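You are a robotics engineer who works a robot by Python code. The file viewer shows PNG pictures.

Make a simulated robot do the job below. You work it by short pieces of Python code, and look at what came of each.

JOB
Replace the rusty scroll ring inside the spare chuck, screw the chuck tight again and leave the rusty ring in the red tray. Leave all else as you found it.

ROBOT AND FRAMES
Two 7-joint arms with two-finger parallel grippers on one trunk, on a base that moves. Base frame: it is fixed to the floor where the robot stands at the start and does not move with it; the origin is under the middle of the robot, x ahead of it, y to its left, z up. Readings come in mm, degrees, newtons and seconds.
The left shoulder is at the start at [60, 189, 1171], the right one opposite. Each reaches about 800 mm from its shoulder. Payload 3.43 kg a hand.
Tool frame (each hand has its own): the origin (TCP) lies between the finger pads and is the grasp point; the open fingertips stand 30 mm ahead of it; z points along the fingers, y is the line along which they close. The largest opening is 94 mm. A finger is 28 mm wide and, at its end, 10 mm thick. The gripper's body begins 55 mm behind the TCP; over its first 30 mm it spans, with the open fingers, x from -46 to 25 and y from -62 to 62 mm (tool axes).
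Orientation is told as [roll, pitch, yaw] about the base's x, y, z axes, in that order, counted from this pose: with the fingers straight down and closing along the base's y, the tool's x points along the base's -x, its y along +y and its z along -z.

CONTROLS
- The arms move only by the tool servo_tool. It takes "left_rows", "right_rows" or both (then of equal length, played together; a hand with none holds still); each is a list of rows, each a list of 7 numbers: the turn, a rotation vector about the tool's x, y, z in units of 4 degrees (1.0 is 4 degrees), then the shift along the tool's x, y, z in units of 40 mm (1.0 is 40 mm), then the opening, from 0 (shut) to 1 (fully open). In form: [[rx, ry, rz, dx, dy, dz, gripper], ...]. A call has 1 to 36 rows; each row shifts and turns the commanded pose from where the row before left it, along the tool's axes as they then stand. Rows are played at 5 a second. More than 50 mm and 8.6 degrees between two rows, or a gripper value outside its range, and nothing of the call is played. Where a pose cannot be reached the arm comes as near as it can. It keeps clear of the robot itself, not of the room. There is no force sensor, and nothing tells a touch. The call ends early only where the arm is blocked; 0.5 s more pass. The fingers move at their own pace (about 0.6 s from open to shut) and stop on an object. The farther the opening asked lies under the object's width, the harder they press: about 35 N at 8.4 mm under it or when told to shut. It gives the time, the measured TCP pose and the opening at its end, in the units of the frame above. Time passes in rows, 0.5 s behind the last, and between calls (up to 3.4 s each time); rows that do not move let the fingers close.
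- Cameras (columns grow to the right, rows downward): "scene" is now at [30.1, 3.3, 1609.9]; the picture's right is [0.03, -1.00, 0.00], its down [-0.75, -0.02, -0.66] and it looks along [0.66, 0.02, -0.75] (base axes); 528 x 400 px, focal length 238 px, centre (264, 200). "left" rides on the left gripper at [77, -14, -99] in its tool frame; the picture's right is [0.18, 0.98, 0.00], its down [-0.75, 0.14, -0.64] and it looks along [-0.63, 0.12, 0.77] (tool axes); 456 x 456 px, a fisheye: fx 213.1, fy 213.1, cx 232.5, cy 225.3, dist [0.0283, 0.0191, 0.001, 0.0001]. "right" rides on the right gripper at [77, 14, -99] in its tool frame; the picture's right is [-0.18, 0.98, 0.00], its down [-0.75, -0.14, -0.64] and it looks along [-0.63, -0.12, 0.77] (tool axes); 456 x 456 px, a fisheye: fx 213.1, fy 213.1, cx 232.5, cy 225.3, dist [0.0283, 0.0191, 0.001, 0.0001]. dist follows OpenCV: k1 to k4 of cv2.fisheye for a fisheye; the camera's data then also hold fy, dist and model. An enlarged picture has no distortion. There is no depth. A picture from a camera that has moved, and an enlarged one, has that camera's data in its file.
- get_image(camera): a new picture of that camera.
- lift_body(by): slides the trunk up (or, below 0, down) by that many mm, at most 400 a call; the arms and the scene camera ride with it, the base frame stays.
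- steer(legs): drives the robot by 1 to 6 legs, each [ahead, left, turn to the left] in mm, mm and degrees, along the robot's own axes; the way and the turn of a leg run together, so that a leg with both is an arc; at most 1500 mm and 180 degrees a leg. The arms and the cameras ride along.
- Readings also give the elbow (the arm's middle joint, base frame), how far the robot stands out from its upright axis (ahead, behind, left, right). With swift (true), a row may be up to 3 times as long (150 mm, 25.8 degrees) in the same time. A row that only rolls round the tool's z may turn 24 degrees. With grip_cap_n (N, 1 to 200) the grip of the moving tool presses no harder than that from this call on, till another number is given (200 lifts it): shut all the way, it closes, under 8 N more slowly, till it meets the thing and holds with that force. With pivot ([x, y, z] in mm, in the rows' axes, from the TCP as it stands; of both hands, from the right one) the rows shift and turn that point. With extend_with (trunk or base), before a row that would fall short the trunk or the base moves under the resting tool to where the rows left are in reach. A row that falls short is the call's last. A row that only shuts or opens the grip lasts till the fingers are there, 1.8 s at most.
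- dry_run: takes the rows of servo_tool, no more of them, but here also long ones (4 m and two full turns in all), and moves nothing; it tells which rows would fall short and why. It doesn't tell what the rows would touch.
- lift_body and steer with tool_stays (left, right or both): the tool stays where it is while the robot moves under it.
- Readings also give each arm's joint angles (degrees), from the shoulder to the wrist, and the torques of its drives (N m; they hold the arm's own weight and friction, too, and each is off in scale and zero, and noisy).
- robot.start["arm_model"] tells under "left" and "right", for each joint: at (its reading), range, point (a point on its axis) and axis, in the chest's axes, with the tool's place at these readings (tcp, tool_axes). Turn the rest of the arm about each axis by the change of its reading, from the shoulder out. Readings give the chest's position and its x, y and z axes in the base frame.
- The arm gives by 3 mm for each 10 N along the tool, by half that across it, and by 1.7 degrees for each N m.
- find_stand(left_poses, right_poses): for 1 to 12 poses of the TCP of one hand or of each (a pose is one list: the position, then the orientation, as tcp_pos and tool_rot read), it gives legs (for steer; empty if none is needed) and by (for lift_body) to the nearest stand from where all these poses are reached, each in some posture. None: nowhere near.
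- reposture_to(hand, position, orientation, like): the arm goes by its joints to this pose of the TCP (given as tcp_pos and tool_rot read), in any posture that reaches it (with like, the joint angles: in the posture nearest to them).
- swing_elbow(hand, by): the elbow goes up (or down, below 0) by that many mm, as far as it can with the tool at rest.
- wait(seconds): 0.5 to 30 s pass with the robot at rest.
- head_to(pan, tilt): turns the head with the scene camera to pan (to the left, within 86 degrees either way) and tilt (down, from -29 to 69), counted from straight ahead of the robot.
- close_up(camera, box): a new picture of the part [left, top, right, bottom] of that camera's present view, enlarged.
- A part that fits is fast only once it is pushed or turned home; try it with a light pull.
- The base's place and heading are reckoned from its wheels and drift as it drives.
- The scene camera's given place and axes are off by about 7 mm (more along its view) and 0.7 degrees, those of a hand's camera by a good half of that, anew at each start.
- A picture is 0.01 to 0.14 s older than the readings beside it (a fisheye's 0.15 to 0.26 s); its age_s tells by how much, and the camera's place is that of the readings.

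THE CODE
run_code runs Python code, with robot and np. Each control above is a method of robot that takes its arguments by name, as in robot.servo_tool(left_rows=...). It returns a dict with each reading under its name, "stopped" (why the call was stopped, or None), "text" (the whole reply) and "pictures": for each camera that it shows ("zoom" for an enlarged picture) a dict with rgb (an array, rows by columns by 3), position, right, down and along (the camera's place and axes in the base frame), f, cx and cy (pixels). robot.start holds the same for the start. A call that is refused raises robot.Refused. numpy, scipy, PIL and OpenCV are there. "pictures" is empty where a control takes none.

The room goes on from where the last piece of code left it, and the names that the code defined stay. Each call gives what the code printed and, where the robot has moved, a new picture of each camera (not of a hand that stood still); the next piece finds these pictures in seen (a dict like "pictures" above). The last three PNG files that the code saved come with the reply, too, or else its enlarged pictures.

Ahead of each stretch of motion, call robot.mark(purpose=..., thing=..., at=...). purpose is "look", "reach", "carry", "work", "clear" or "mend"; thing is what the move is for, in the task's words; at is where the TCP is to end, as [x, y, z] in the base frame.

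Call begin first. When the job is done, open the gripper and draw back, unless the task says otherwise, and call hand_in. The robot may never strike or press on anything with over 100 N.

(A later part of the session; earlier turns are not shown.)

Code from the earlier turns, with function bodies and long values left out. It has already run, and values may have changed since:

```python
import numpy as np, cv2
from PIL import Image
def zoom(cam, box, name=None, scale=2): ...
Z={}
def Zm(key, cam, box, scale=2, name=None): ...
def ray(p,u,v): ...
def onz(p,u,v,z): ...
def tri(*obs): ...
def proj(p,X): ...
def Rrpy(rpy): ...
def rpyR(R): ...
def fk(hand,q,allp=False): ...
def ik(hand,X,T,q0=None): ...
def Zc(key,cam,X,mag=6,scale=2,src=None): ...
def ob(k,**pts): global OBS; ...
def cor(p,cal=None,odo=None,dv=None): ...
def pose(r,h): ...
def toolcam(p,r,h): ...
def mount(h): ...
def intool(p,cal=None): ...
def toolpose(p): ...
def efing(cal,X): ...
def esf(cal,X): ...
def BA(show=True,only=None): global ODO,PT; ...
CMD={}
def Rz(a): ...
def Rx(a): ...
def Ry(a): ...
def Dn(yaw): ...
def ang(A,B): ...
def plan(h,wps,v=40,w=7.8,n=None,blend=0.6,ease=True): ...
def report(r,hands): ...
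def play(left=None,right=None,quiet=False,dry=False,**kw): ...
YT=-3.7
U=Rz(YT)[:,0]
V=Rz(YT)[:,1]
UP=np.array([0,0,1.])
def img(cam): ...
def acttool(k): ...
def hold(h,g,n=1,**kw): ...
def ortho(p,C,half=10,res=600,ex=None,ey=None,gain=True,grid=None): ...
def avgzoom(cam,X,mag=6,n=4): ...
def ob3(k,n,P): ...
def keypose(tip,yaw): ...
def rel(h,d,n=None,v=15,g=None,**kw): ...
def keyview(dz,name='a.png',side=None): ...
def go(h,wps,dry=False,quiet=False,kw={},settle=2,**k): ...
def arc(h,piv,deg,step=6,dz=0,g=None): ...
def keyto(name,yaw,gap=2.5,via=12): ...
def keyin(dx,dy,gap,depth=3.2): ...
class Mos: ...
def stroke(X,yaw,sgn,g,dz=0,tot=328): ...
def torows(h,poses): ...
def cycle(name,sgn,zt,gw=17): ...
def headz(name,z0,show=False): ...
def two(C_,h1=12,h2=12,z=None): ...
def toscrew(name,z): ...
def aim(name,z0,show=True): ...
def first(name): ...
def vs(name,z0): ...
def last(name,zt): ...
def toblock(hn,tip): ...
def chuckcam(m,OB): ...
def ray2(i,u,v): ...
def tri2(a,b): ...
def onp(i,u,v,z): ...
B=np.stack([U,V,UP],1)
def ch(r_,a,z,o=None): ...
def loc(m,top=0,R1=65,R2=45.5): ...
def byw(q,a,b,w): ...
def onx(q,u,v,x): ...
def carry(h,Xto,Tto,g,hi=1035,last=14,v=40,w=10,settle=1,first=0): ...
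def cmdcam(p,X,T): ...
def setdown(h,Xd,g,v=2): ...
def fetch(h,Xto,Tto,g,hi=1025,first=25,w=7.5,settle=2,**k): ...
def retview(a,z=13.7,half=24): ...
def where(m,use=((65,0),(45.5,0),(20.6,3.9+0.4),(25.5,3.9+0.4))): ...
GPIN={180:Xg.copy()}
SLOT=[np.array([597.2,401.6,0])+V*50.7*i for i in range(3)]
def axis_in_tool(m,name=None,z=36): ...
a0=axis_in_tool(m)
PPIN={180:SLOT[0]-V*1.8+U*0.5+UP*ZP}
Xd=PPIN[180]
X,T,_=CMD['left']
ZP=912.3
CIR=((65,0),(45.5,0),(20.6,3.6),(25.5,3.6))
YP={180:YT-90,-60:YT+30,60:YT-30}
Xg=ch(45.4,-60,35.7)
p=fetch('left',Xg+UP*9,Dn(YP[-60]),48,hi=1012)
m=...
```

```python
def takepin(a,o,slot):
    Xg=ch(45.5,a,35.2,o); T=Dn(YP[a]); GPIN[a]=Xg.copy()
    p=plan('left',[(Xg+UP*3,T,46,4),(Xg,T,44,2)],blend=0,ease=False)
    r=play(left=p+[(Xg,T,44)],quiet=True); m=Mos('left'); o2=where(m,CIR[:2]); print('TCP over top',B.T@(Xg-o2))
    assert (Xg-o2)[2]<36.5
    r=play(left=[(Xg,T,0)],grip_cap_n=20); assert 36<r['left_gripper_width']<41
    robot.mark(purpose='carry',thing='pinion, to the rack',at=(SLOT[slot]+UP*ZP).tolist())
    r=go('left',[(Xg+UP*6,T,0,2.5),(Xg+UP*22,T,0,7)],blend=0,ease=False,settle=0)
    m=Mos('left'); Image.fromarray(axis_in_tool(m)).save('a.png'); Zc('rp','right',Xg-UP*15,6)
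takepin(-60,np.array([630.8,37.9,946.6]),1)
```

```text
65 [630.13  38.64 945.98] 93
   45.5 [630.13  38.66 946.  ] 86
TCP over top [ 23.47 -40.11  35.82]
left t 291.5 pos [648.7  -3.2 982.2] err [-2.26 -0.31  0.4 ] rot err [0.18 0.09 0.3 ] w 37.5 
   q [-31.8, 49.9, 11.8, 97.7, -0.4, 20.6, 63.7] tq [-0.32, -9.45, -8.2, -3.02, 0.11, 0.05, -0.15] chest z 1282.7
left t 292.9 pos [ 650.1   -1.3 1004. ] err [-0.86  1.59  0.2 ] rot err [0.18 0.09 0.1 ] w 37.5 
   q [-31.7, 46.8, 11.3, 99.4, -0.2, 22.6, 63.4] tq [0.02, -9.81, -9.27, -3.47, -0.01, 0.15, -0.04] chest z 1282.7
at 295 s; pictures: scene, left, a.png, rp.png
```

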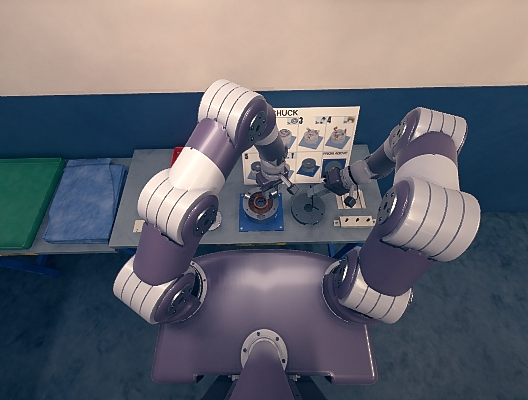

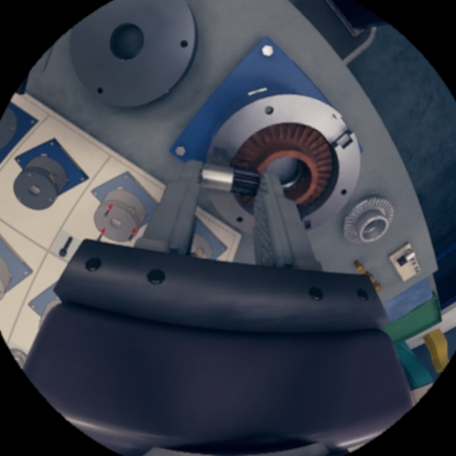

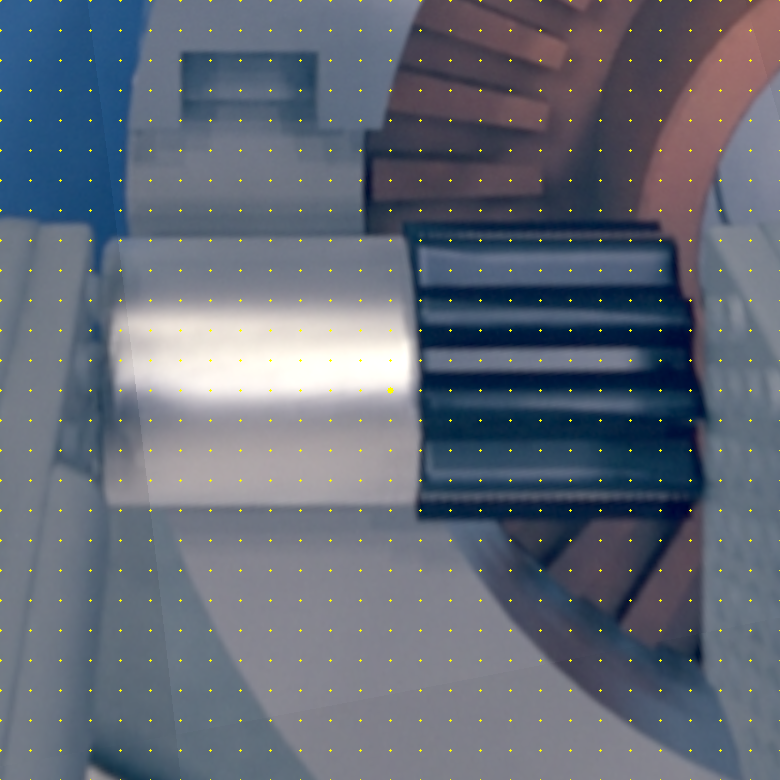

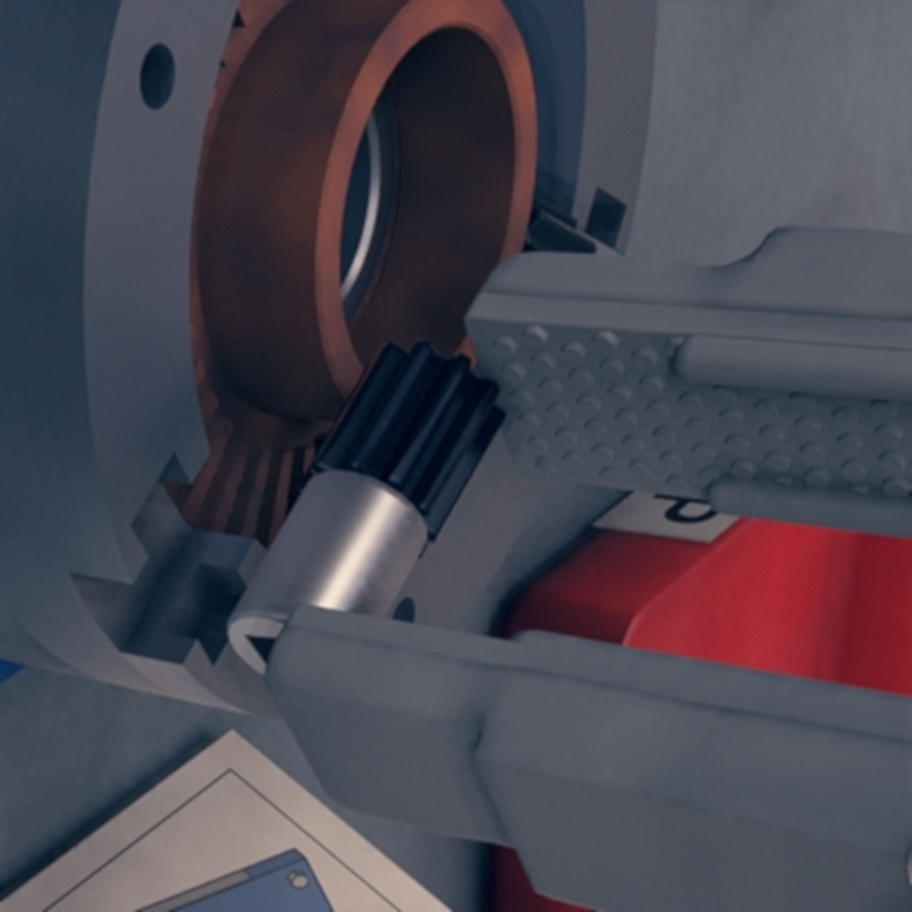

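```python
PPIN[-60]=SLOT[1]-V*3.3+U*1.5+UP*ZP
p=carry('left',PPIN[-60]+UP*9,Dn(YT-90),0,hi=1012,w=7.0,v=30,settle=2)
if play(left=p,dry=True):
    r=play(left=p); m=Mos('left')
    Image.fromarray(axis_in_tool(m)).save('a.png')
    Image.fromarray(m.ortho(PPIN[-60]*[1,1,0]+UP*866.3,60,840,grid=5)).save('b.png')
```

```text
dry 25 every row is in reach
left t 302.5 pos [601.4 448.7 921. ] err [-0.36 -0.1  -0.3 ] rot err [ 0.2  -0.01  0.3 ] w 37.5 
   q [42.1, 53.0, 18.9, 103.7, -1.3, 4.2, -129.1] tq [-0.36, -9.75, -7.87, -1.09, -0.05, 0.04, -0.08] chest z 1282.7
at 307 s; pictures: scene, left, a.png, b.png
```

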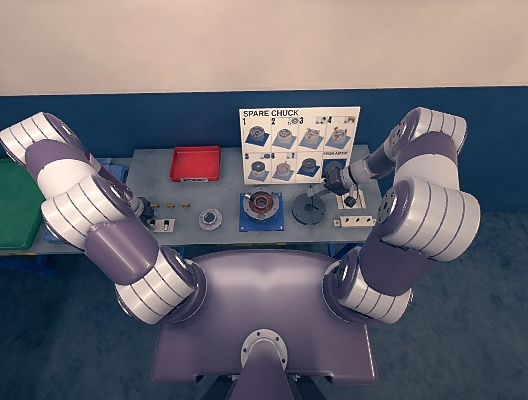

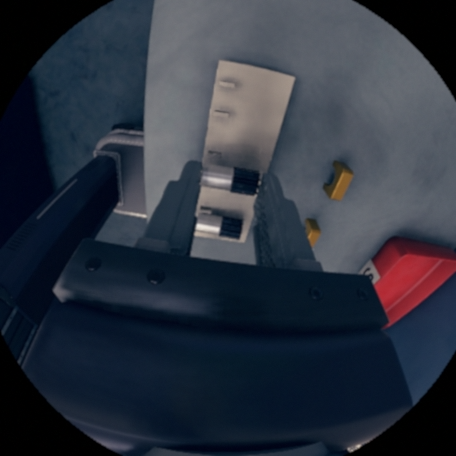

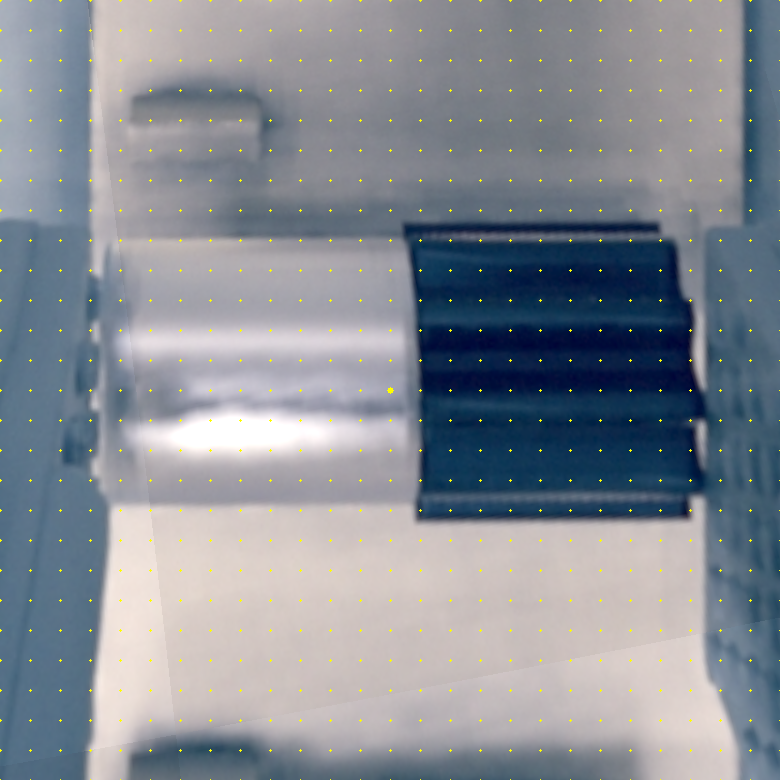

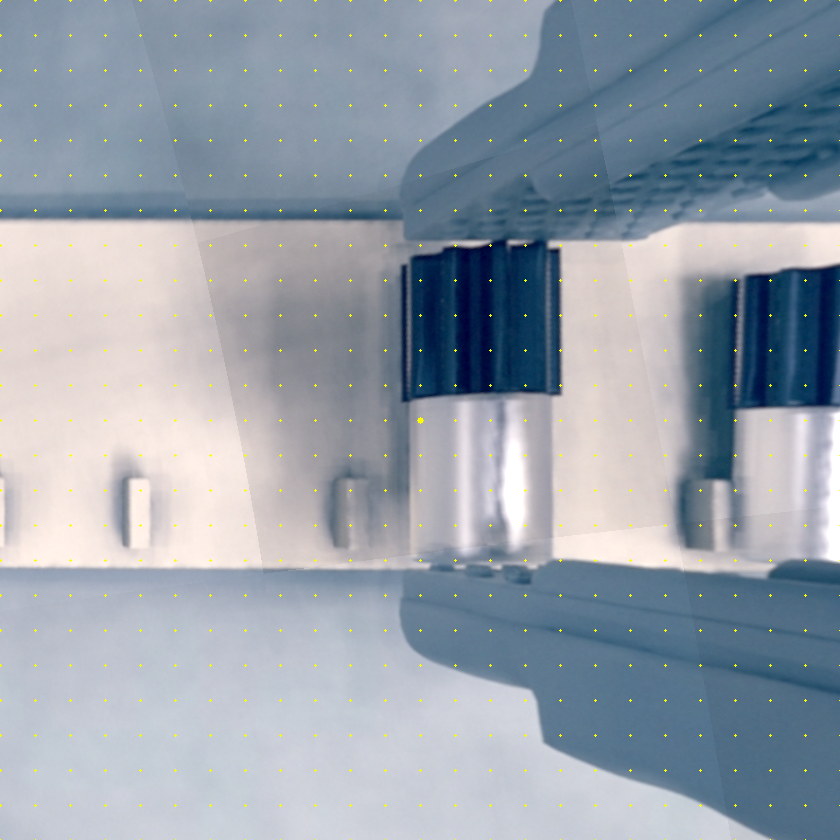

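```python
Xd=PPIN[-60]
r=go('left',[(Xd,None,0,2.5)],blend=0,ease=False,settle=0)
X,T,_=CMD['left']; r=play(left=[(X,T,47)]*2,quiet=True)
m=Mos('left'); Image.fromarray(axis_in_tool(m)).save('b.png')
Xg=ch(45.4,60,35.7); robot.mark(purpose='reach',thing='back left pinion',at=Xg.tolist())
p=fetch('left',Xg+UP*9,Dn(YP[60]),48,hi=1012)
if play(left=p,dry=True):
    r=play(left=p); m=Mos('left'); o=where(m,CIR); print(o)
    Image.fromarray(m.ortho(ch(40,60,0,o),45,900,grid=5)).save('a.png')
```

```text
left t 307.8 pos [600.3 449.6 913.1] err [-1.46  0.8   0.8 ] rot err [ 0.2  -0.01  0.3 ] w 37.5 
   q [42.2, 54.4, 19.1, 102.6, -1.5, 3.6, -129.0] tq [-0.93, -8.56, -6.75, -0.82, -0.13, 0.08, -0.05] chest z 1282.7
dry 16 every row is in reach
left t 313.6 pos [652.6  76.8 991.8] err [-1.79 -0.17  1.4 ] rot err [0.14 0.03 0.2 ] w 48.0 
   q [-21.4, 43.4, 15.3, 106.5, -0.3, 14.7, -6.7] tq [-0.12, -9.56, -8.32, -2.03, -0.01, 0.07, -0.1] chest z 1282.7
   65 [629.99  38.23 944.72] 64
   45.5 [630.13  38.21 944.55] 68
   20.6 [630.64  37.36 945.18] 74
   25.5 [631.    36.29 942.18] 52
[630.42  37.58 944.29]
at 316 s; pictures: scene, left, b.png, a.png
```

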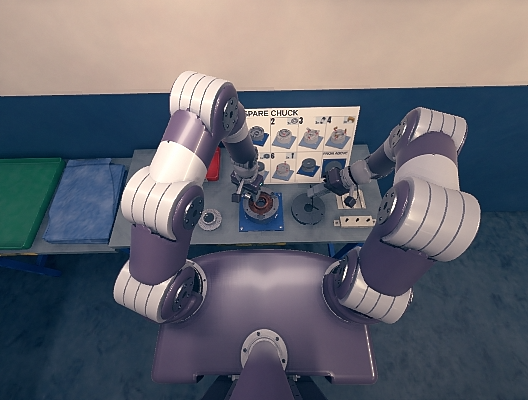

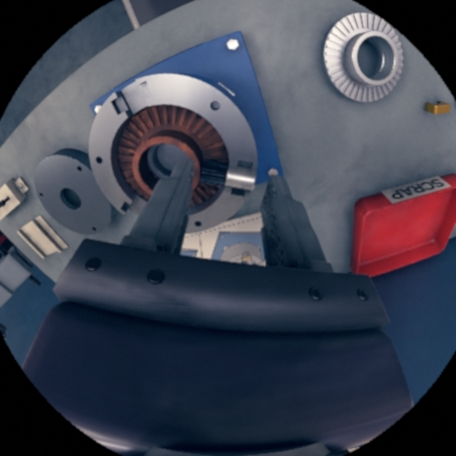

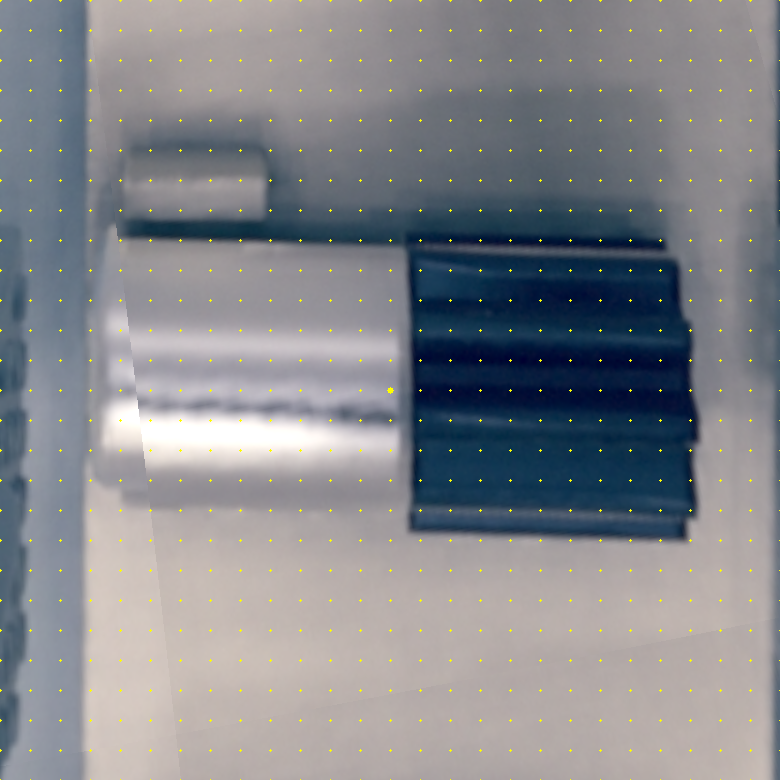

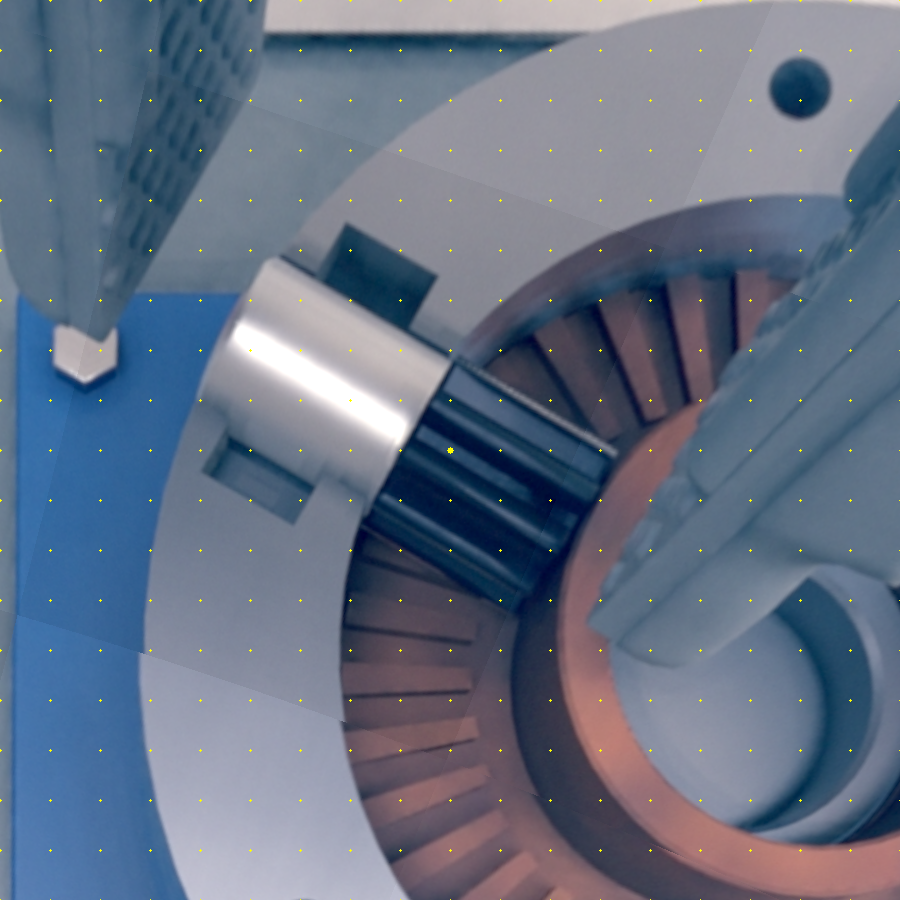

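```python
def takepin(a,o,slot,lim=37.2):
    Xg=ch(45.5,a,35.2,o); T=Dn(YP[a]); GPIN[a]=Xg.copy()
    p=plan('left',[(Xg+UP*3,T,46,4),(Xg,T,44,2)],blend=0,ease=False)
    r=play(left=p+[(Xg,T,44)]); m=Mos('left'); o2=where(m,CIR[:2]); print('TCP over top',B.T@(Xg-o2))
    assert (Xg-o2)[2]<lim
    r=play(left=[(Xg,T,0)],grip_cap_n=20); assert 36<r['left_gripper_width']<41
    robot.mark(purpose='carry',thing='back left pinion, to the rack',at=(SLOT[slot]+UP*ZP).tolist())
    r=go('left',[(Xg+UP*6,T,0,2.5),(Xg+UP*22,T,0,7)],blend=0,ease=False,settle=0)
    m=Mos('left'); Image.fromarray(axis_in_tool(m)).save('a.png'); Zc('rp','right',Xg-UP*15,6)
takepin(60,np.array([630.05,38.3,944.9]),2)
```

```text
left t 321.3 pos [653.5  76.5 981.4] err [-1.8   0.35  1.3 ] rot err [-0.19  0.25  0.1 ] w 43.6 
   q [-21.3, 45.2, 15.6, 105.1, 1.0, 14.2, -8.2] tq [0.32, -8.55, -6.77, -1.6, -0.05, -0.09, -0.03] chest z 1281.8
   65 [630.15  38.6  943.99] 89
   45.5 [630.15  38.58 944.02] 86
TCP over top [22.67 39.11 36.1 ]
left t 322.9 pos [654.   76.2 981.4] err [-1.3   0.05  1.3 ] rot err [0.  0.  0.1] w 37.5 
   q [-21.5, 45.1, 15.6, 105.2, 0.1, 14.0, -7.1] tq [-0.13, -7.72, -6.54, -0.96, 0.04, 0.13, -0.12] chest z 1281.8
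left t 324.3 pos [ 655.4   76.8 1001.2] err [ 0.1   0.65 -0.9 ] rot err [ 0.08 -0.06 -0.  ] w 37.5 
   q [-21.4, 42.1, 14.9, 106.8, -0.5, 16.0, -6.6] tq [-0.65, -9.1, -8.73, -2.72, -0.15, 0.19, -0.03] chest z 1282.4
at 326 s; pictures: scene, left, a.png, rp.png
```

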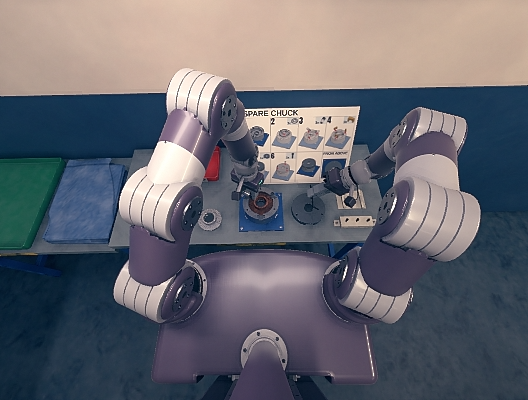

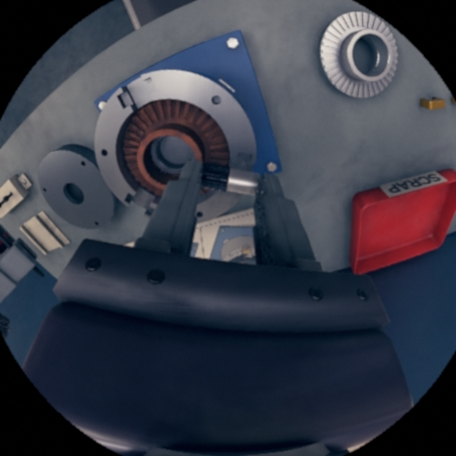

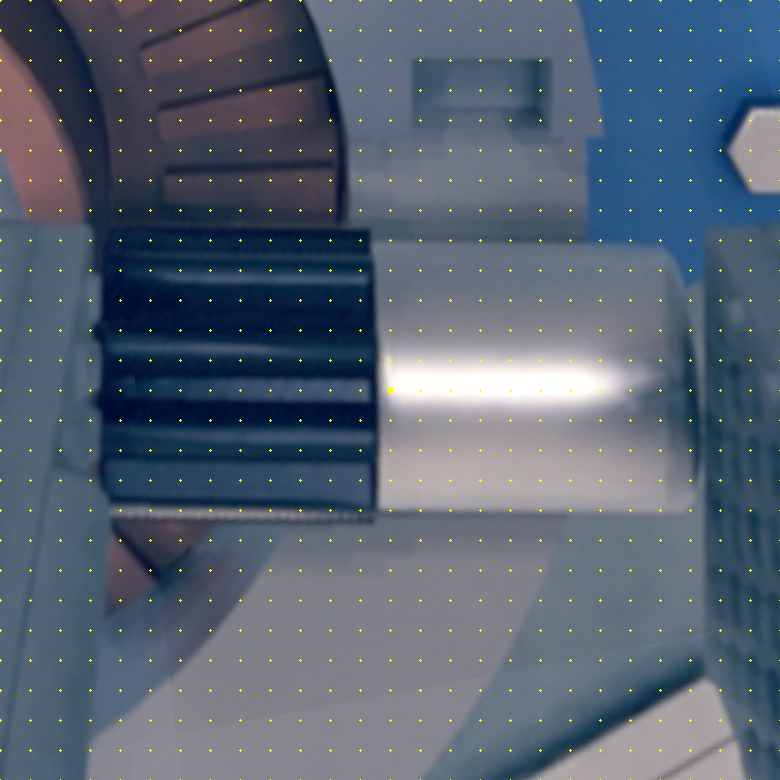

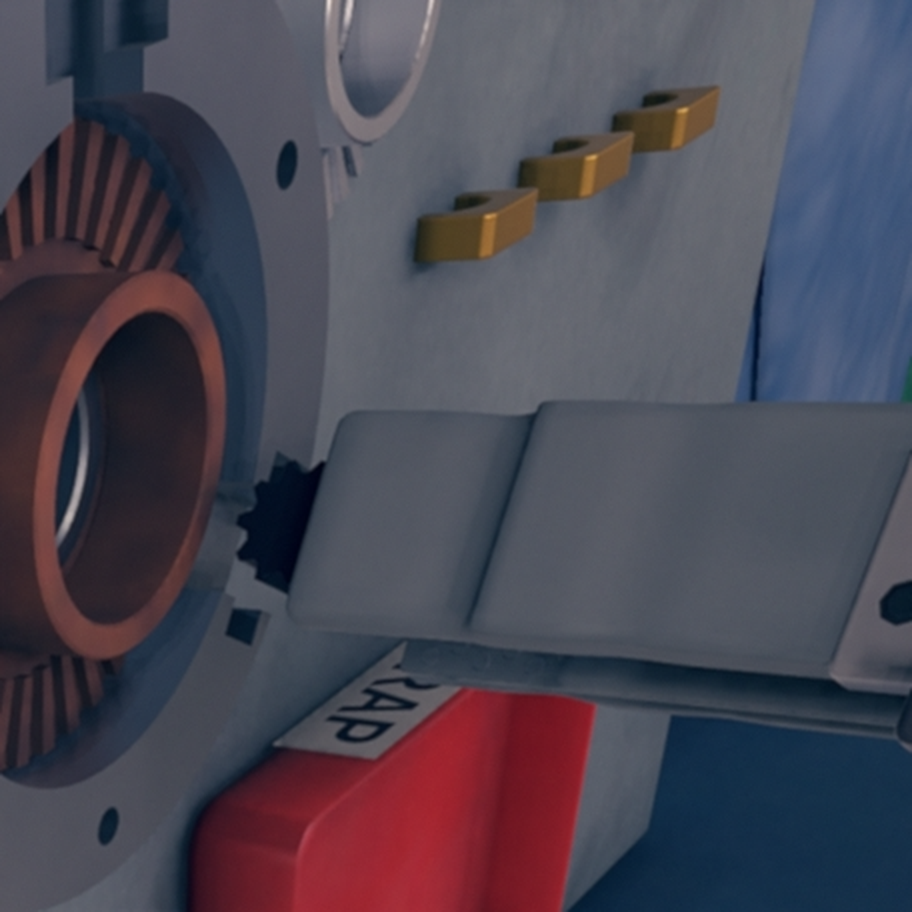

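```python
PPIN[60]=SLOT[2]-V*1.9+U*1.5+UP*ZP
p=carry('left',PPIN[60]+UP*9,Dn(YT+90),0,hi=1012,w=7.0,v=30,settle=2)
if play(left=p,dry=True):
    r=play(left=p); m=Mos('left')
    Image.fromarray(axis_in_tool(m)).save('a.png')
    Image.fromarray(m.ortho(PPIN[60]*[1,1,0]+UP*865.8,60,840,grid=5)).save('b.png')
```

```text
dry 25 every row is in reach
left t 334.9 pos [602.8 500.4 921.9] err [-2.32 -0.4   0.6 ] rot err [-0.2   0.01 -0.1 ] w 37.5 
   q [48.2, 54.8, 18.6, 95.1, 0.2, 11.5, 43.1] tq [-0.43, -10.22, -8.44, -1.99, -0.01, 0.16, -0.08] chest z 1283.5
at 338 s; pictures: scene, left, a.png, b.png
```

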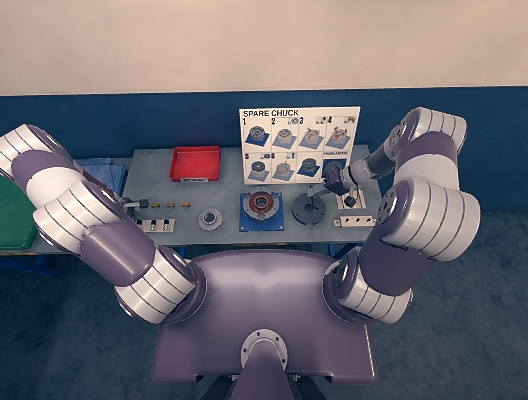

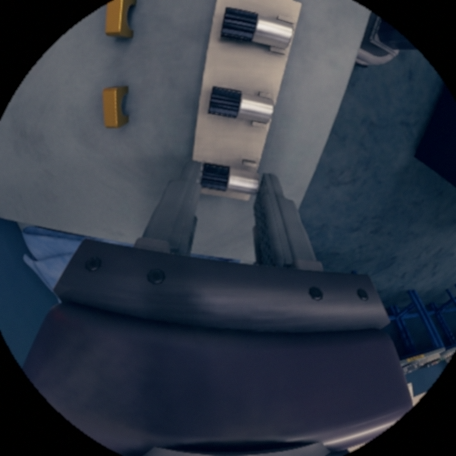

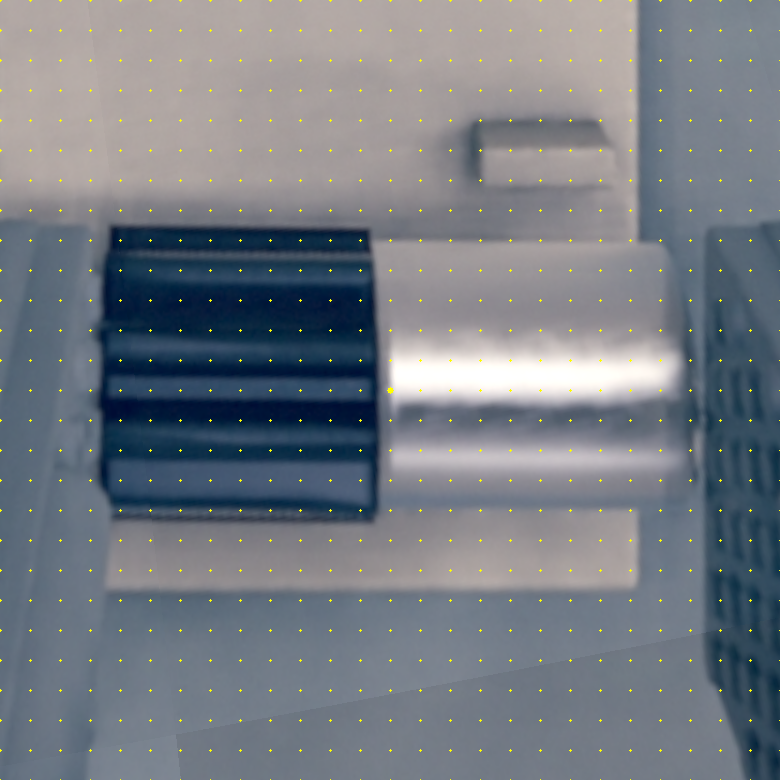

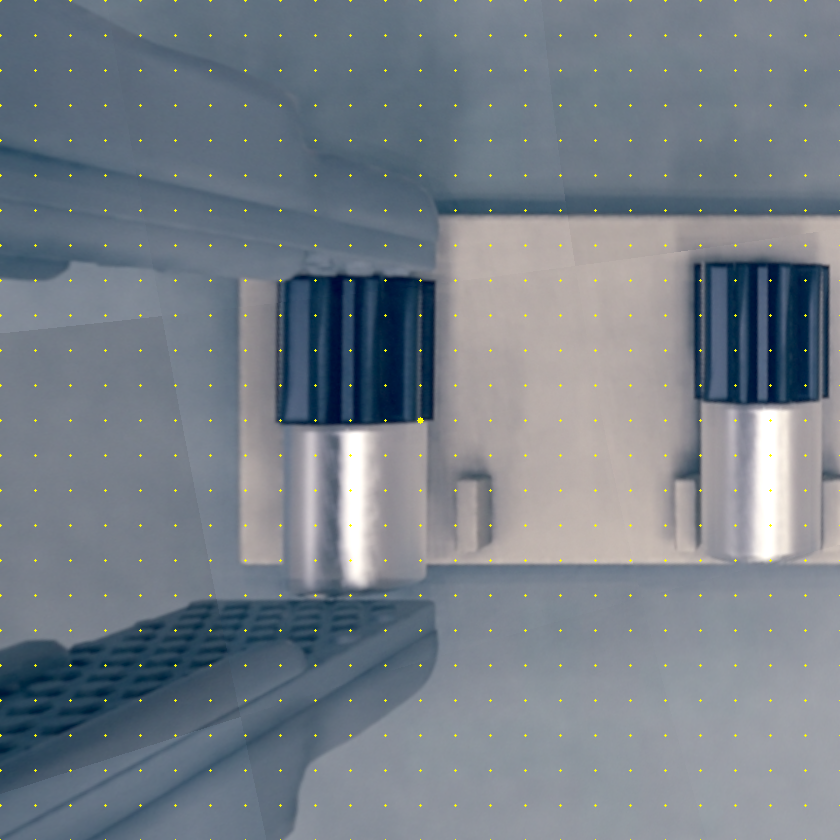

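```python
PPIN[60]=PPIN[60]+V*1.6+U*0.5; Xd=PPIN[60]
r=go('left',[(Xd+UP*5,None,0,2.5),(Xd,None,0,2.5)],blend=0,ease=False,settle=0)
X,T,_=CMD['left']; r=play(left=[(X,T,47)]*2,quiet=True)
m=Mos('left'); Image.fromarray(m.ortho(PPIN[-60]*[1,1,0]+UP*874,80,960,grid=5)).save('b.png')
OB=np.array([630.0,38.6,945.5]); Xg=OB+UP*24; robot.mark(purpose='reach',thing='rusty scroll ring',at=Xg.tolist())
p=fetch('left',Xg+UP*20,Dn(YT),58,hi=1012)
if play(left=p,dry=True):
    r=play(left=p); m=Mos('left'); o=where(m,CIR); print(o)
    Image.fromarray(m.ortho(o,70,980,grid=5)).save('a.png')
    Zc('s33','scene',[800,280,870],4)
```

```text
left t 342.2 pos [604.5 500.7 913.7] err [-1.22 -1.66  1.4 ] rot err [-0.21 -0.09 -0.1 ] w 37.5 
   q [48.2, 56.3, 18.6, 93.9, 0.4, 11.2, 42.9] tq [-0.44, -9.76, -7.95, -1.76, -0.11, 0.07, 0.01] chest z 1283.5
dry 19 every row is in reach
left t 349.8 pos [628.2  37.6 988.6] err [-1.8 -1.  -0.9] rot err [0.  0.  0.1] w 57.8 
   q [-28.6, 41.1, 20.2, 103.7, -0.1, 14.8, 30.2] tq [-0.06, -9.13, -8.15, -1.92, -0.12, 0.02, -0.04] chest z 1283.5
   65 [630.35  38.91 946.39] 83
   45.5 [630.34  38.95 946.44] 84
   20.6 [630.72  38.97 947.18] 112
   25.5 [631.17  38.84 946.44] 92
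[630.66  38.92 946.65]
at 354 s; pictures: scene, left, b.png, a.png, s33.png
```

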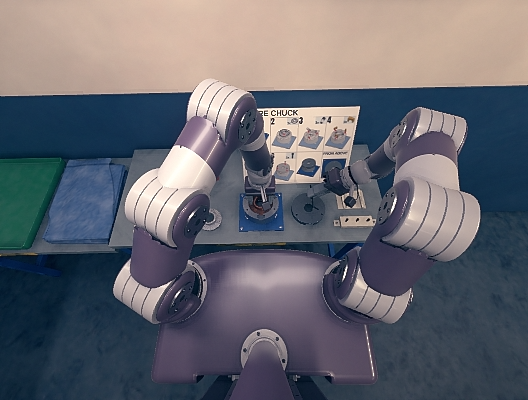

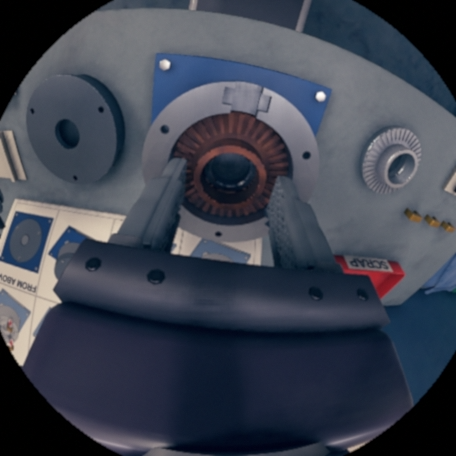

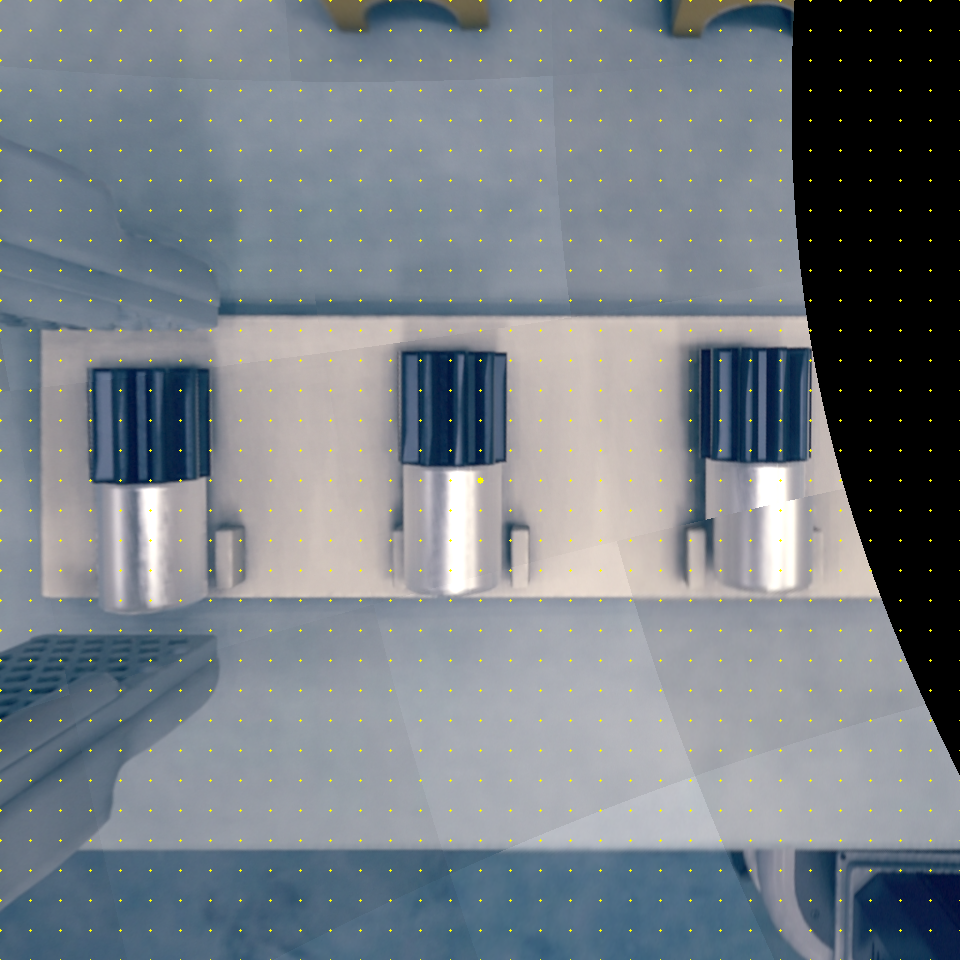

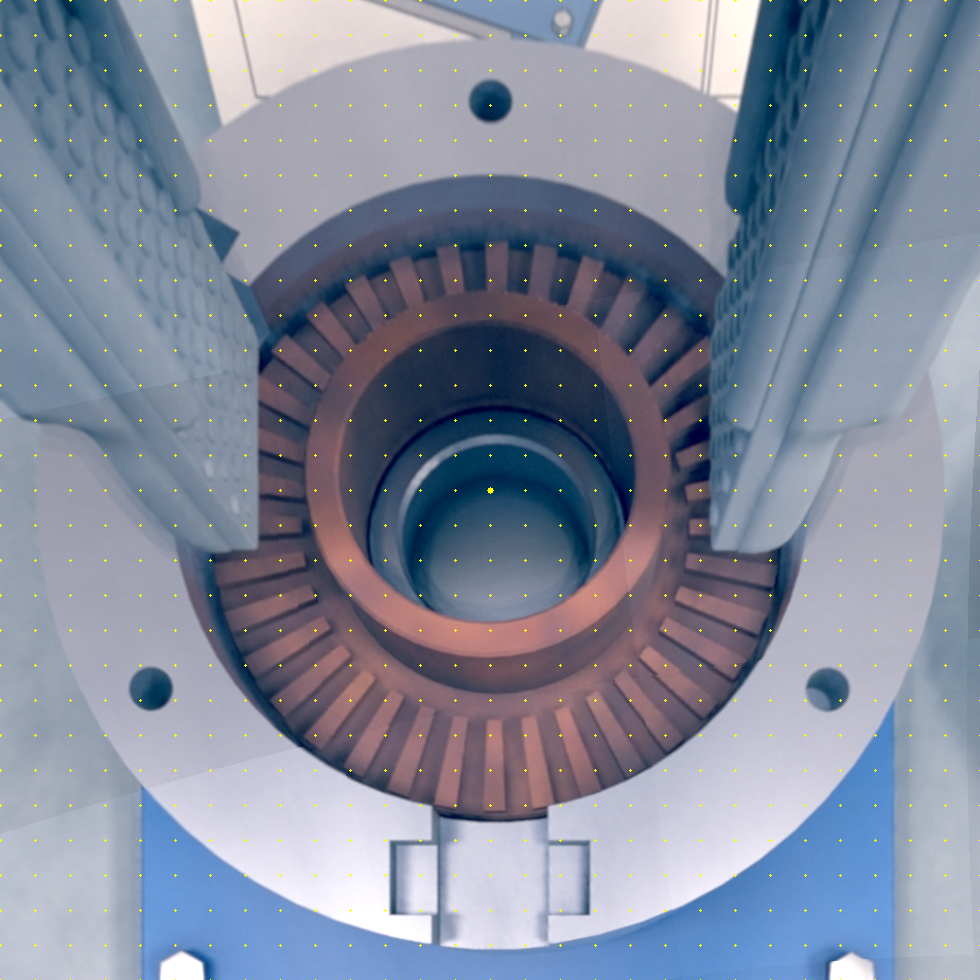

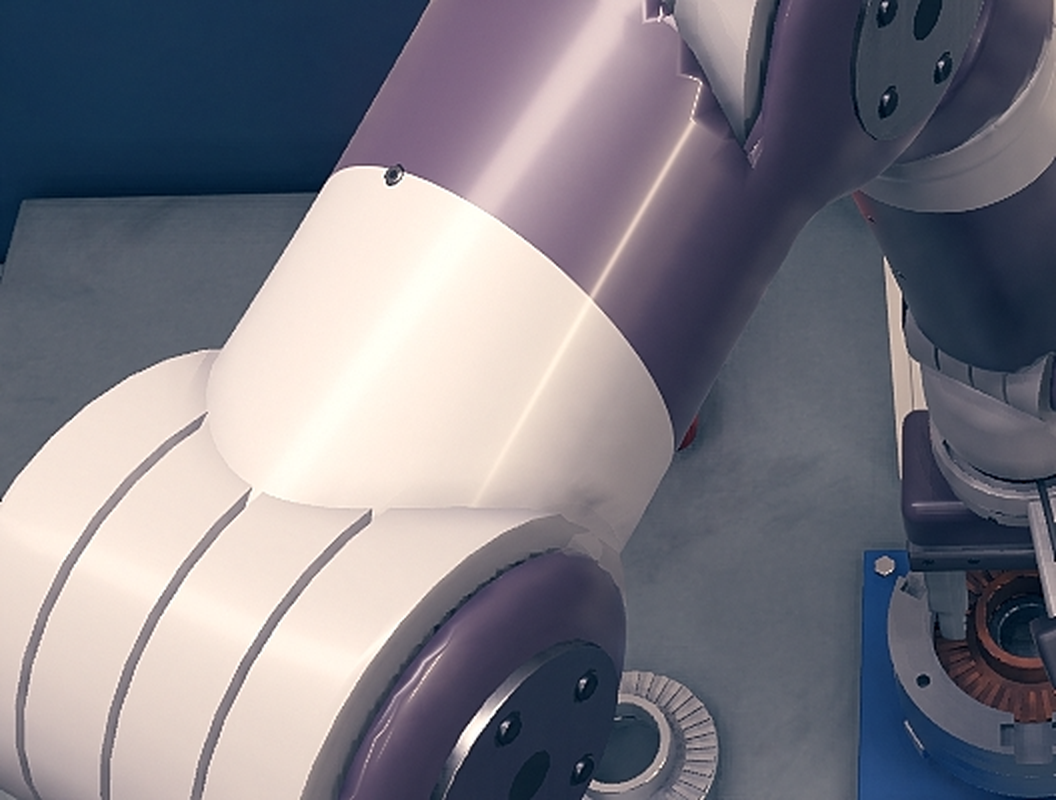

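```python
q=cor(Z['l3']); s=cor(Z['s25'])
print(tri((q,53,660),(s,756,200)))
for z in (885,892): print([onz(q,*uv,z) for uv in ((53,660),(218,682),(183,788),(47,775))])
Xg=np.array([630.8,38.9,970.3]); T=Dn(YT); GRING=Xg.copy()
r=go('left',[(Xg+UP*10,T,57,5),(Xg,T,57,4)],blend=0,ease=False,settle=0)
r=hold('left',0,grip_cap_n=200); assert 48<r['left_gripper_width']<52
robot.mark(purpose='carry',thing='rusty scroll ring, to the red tray',at=[845,275,915])
r=go('left',[(Xg+UP*8,T,0,3)],blend=0,ease=False,settle=0)
assert r['left_tcp_pos'][2]>Xg[2]+3.5
r=go('left',[(Xg+UP*22,T,0,4),(Xg+UP*42,T,0,8)],blend=0,ease=False,settle=1)
Zc('r34','right',Xg-UP*20,4); Zc('l34','left',Xg,2)
```

```text
(array([791.7 , 199.09, 879.83]), array([0.35, 0.35]))
[array([789.59, 199.92, 885.  ]), array([795.87, 399.37, 885.  ]), array([959.08, 394.16, 885.  ]), array([956.02, 192.44, 885.  ])]
[array([787.1, 200.7, 892. ]), array([793.28, 397.01, 892.  ]), array([953.92, 391.89, 892.  ]), array([950.92, 193.34, 892.  ])]
left t 358.4 pos [629.2  38.2 970.4] err [-1.6 -0.7  0.1] rot err [0.  0.  0.1] w 57.8 
   q [-28.4, 44.1, 21.1, 101.8, -0.1, 12.9, 30.0] tq [-0.01, -9.48, -8.24, -2.37, -0.07, 0.03, -0.03] chest z 1283.5
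left t 359.4 pos [628.7  38.5 970.3] err [-2.1 -0.4  0. ] rot err [ 0.31  0.18 -0.1 ] w 50.7 
   q [-28.4, 44.3, 21.0, 101.5, 0.0, 13.4, 29.9] tq [0.74, -10.19, -9.45, -3.15, -0.14, -0.28, -0.07] chest z 1282.1
left t 360.5 pos [629.8  38.1 977.5] err [-1.  -0.8 -0.8] rot err [ 0.31  0.18 -0.1 ] w 50.7 
   q [-28.5, 42.8, 20.8, 102.5, -0.3, 14.0, 30.2] tq [0.31, -10.4, -9.94, -2.75, -0.21, 0.14, 0.01] chest z 1281.2
left t 362.0 pos [ 627.2   38.4 1012.7] err [-3.6 -0.5  0.4] rot err [ 0.31  0.08 -0.1 ] w 50.7 
   q [-28.7, 37.6, 19.5, 105.3, -0.4, 17.7, 30.6] tq [-0.27, -10.07, -10.21, -3.79, -0.02, 0.18, -0.07] chest z 1281.2
at 362 s; pictures: scene, left, r34.png, l34.png
```

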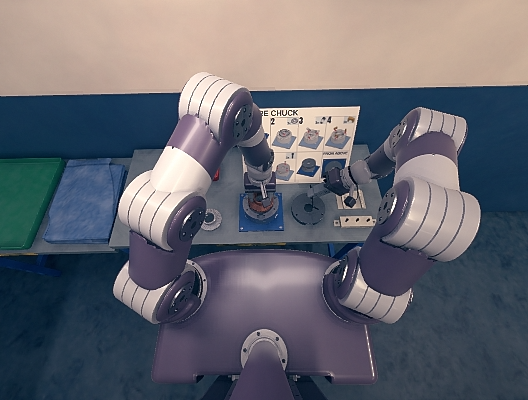

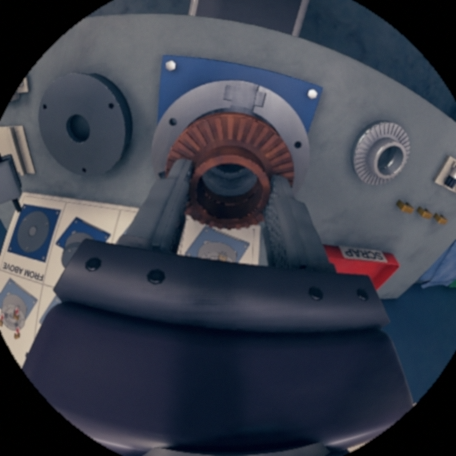

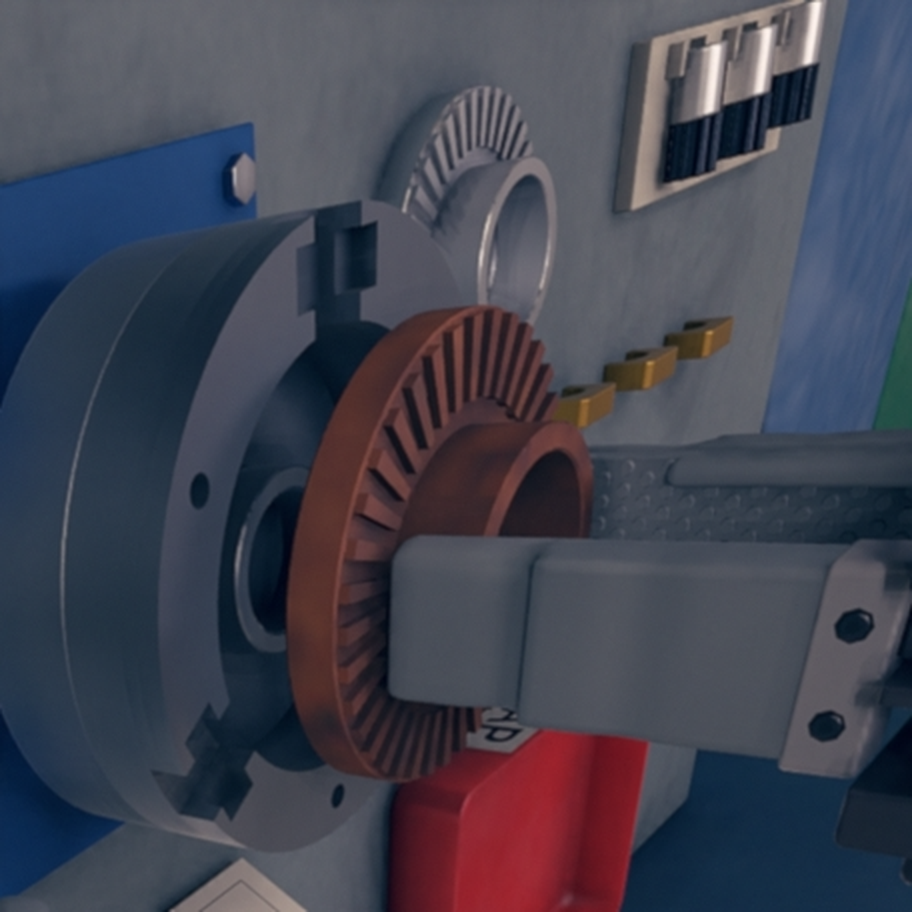

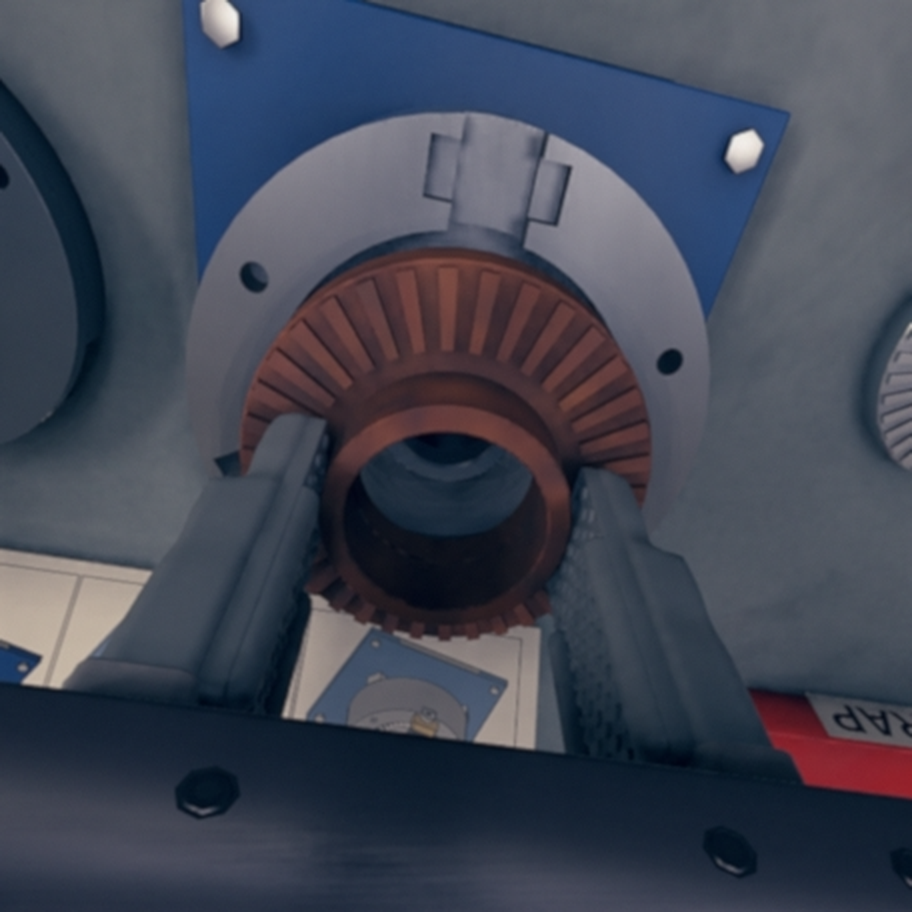

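```python
XT=np.array([856,292,913.]); X,T,_=CMD['left']
p=plan('left',[(np.array([645,130,1022.]),T,0),(np.array([780,262,1000.]),T,0),(XT+UP*55,T,0),(XT+UP*20,T,0,18),(XT+UP*8,T,0,7)],v=38); p+=[p[-1]]*2
if play(left=p,dry=True):
    r=play(left=p); Zc('s35','scene',[860,292,880],6); m=Mos('left',3)
    Image.fromarray(m.ortho([860,292,862.5],120,960,grid=10)).save('a.png')
    Zc('l35','left',[800,292,880],1.6)
```

```text
dry 17 every row is in reach
left t 369.9 pos [854.4 291.7 921.5] err [-1.6 -0.3  0.5] rot err [ 0.31  0.08 -0.1 ] w 50.7 
   q [10.6, 78.5, 4.2, 53.5, -0.2, 43.7, -9.0] tq [-0.29, -14.98, -13.19, -6.36, -0.11, 0.14, -0.01] chest z 1281.0
at 375 s; pictures: scene, left, s35.png, a.png, l35.png
```

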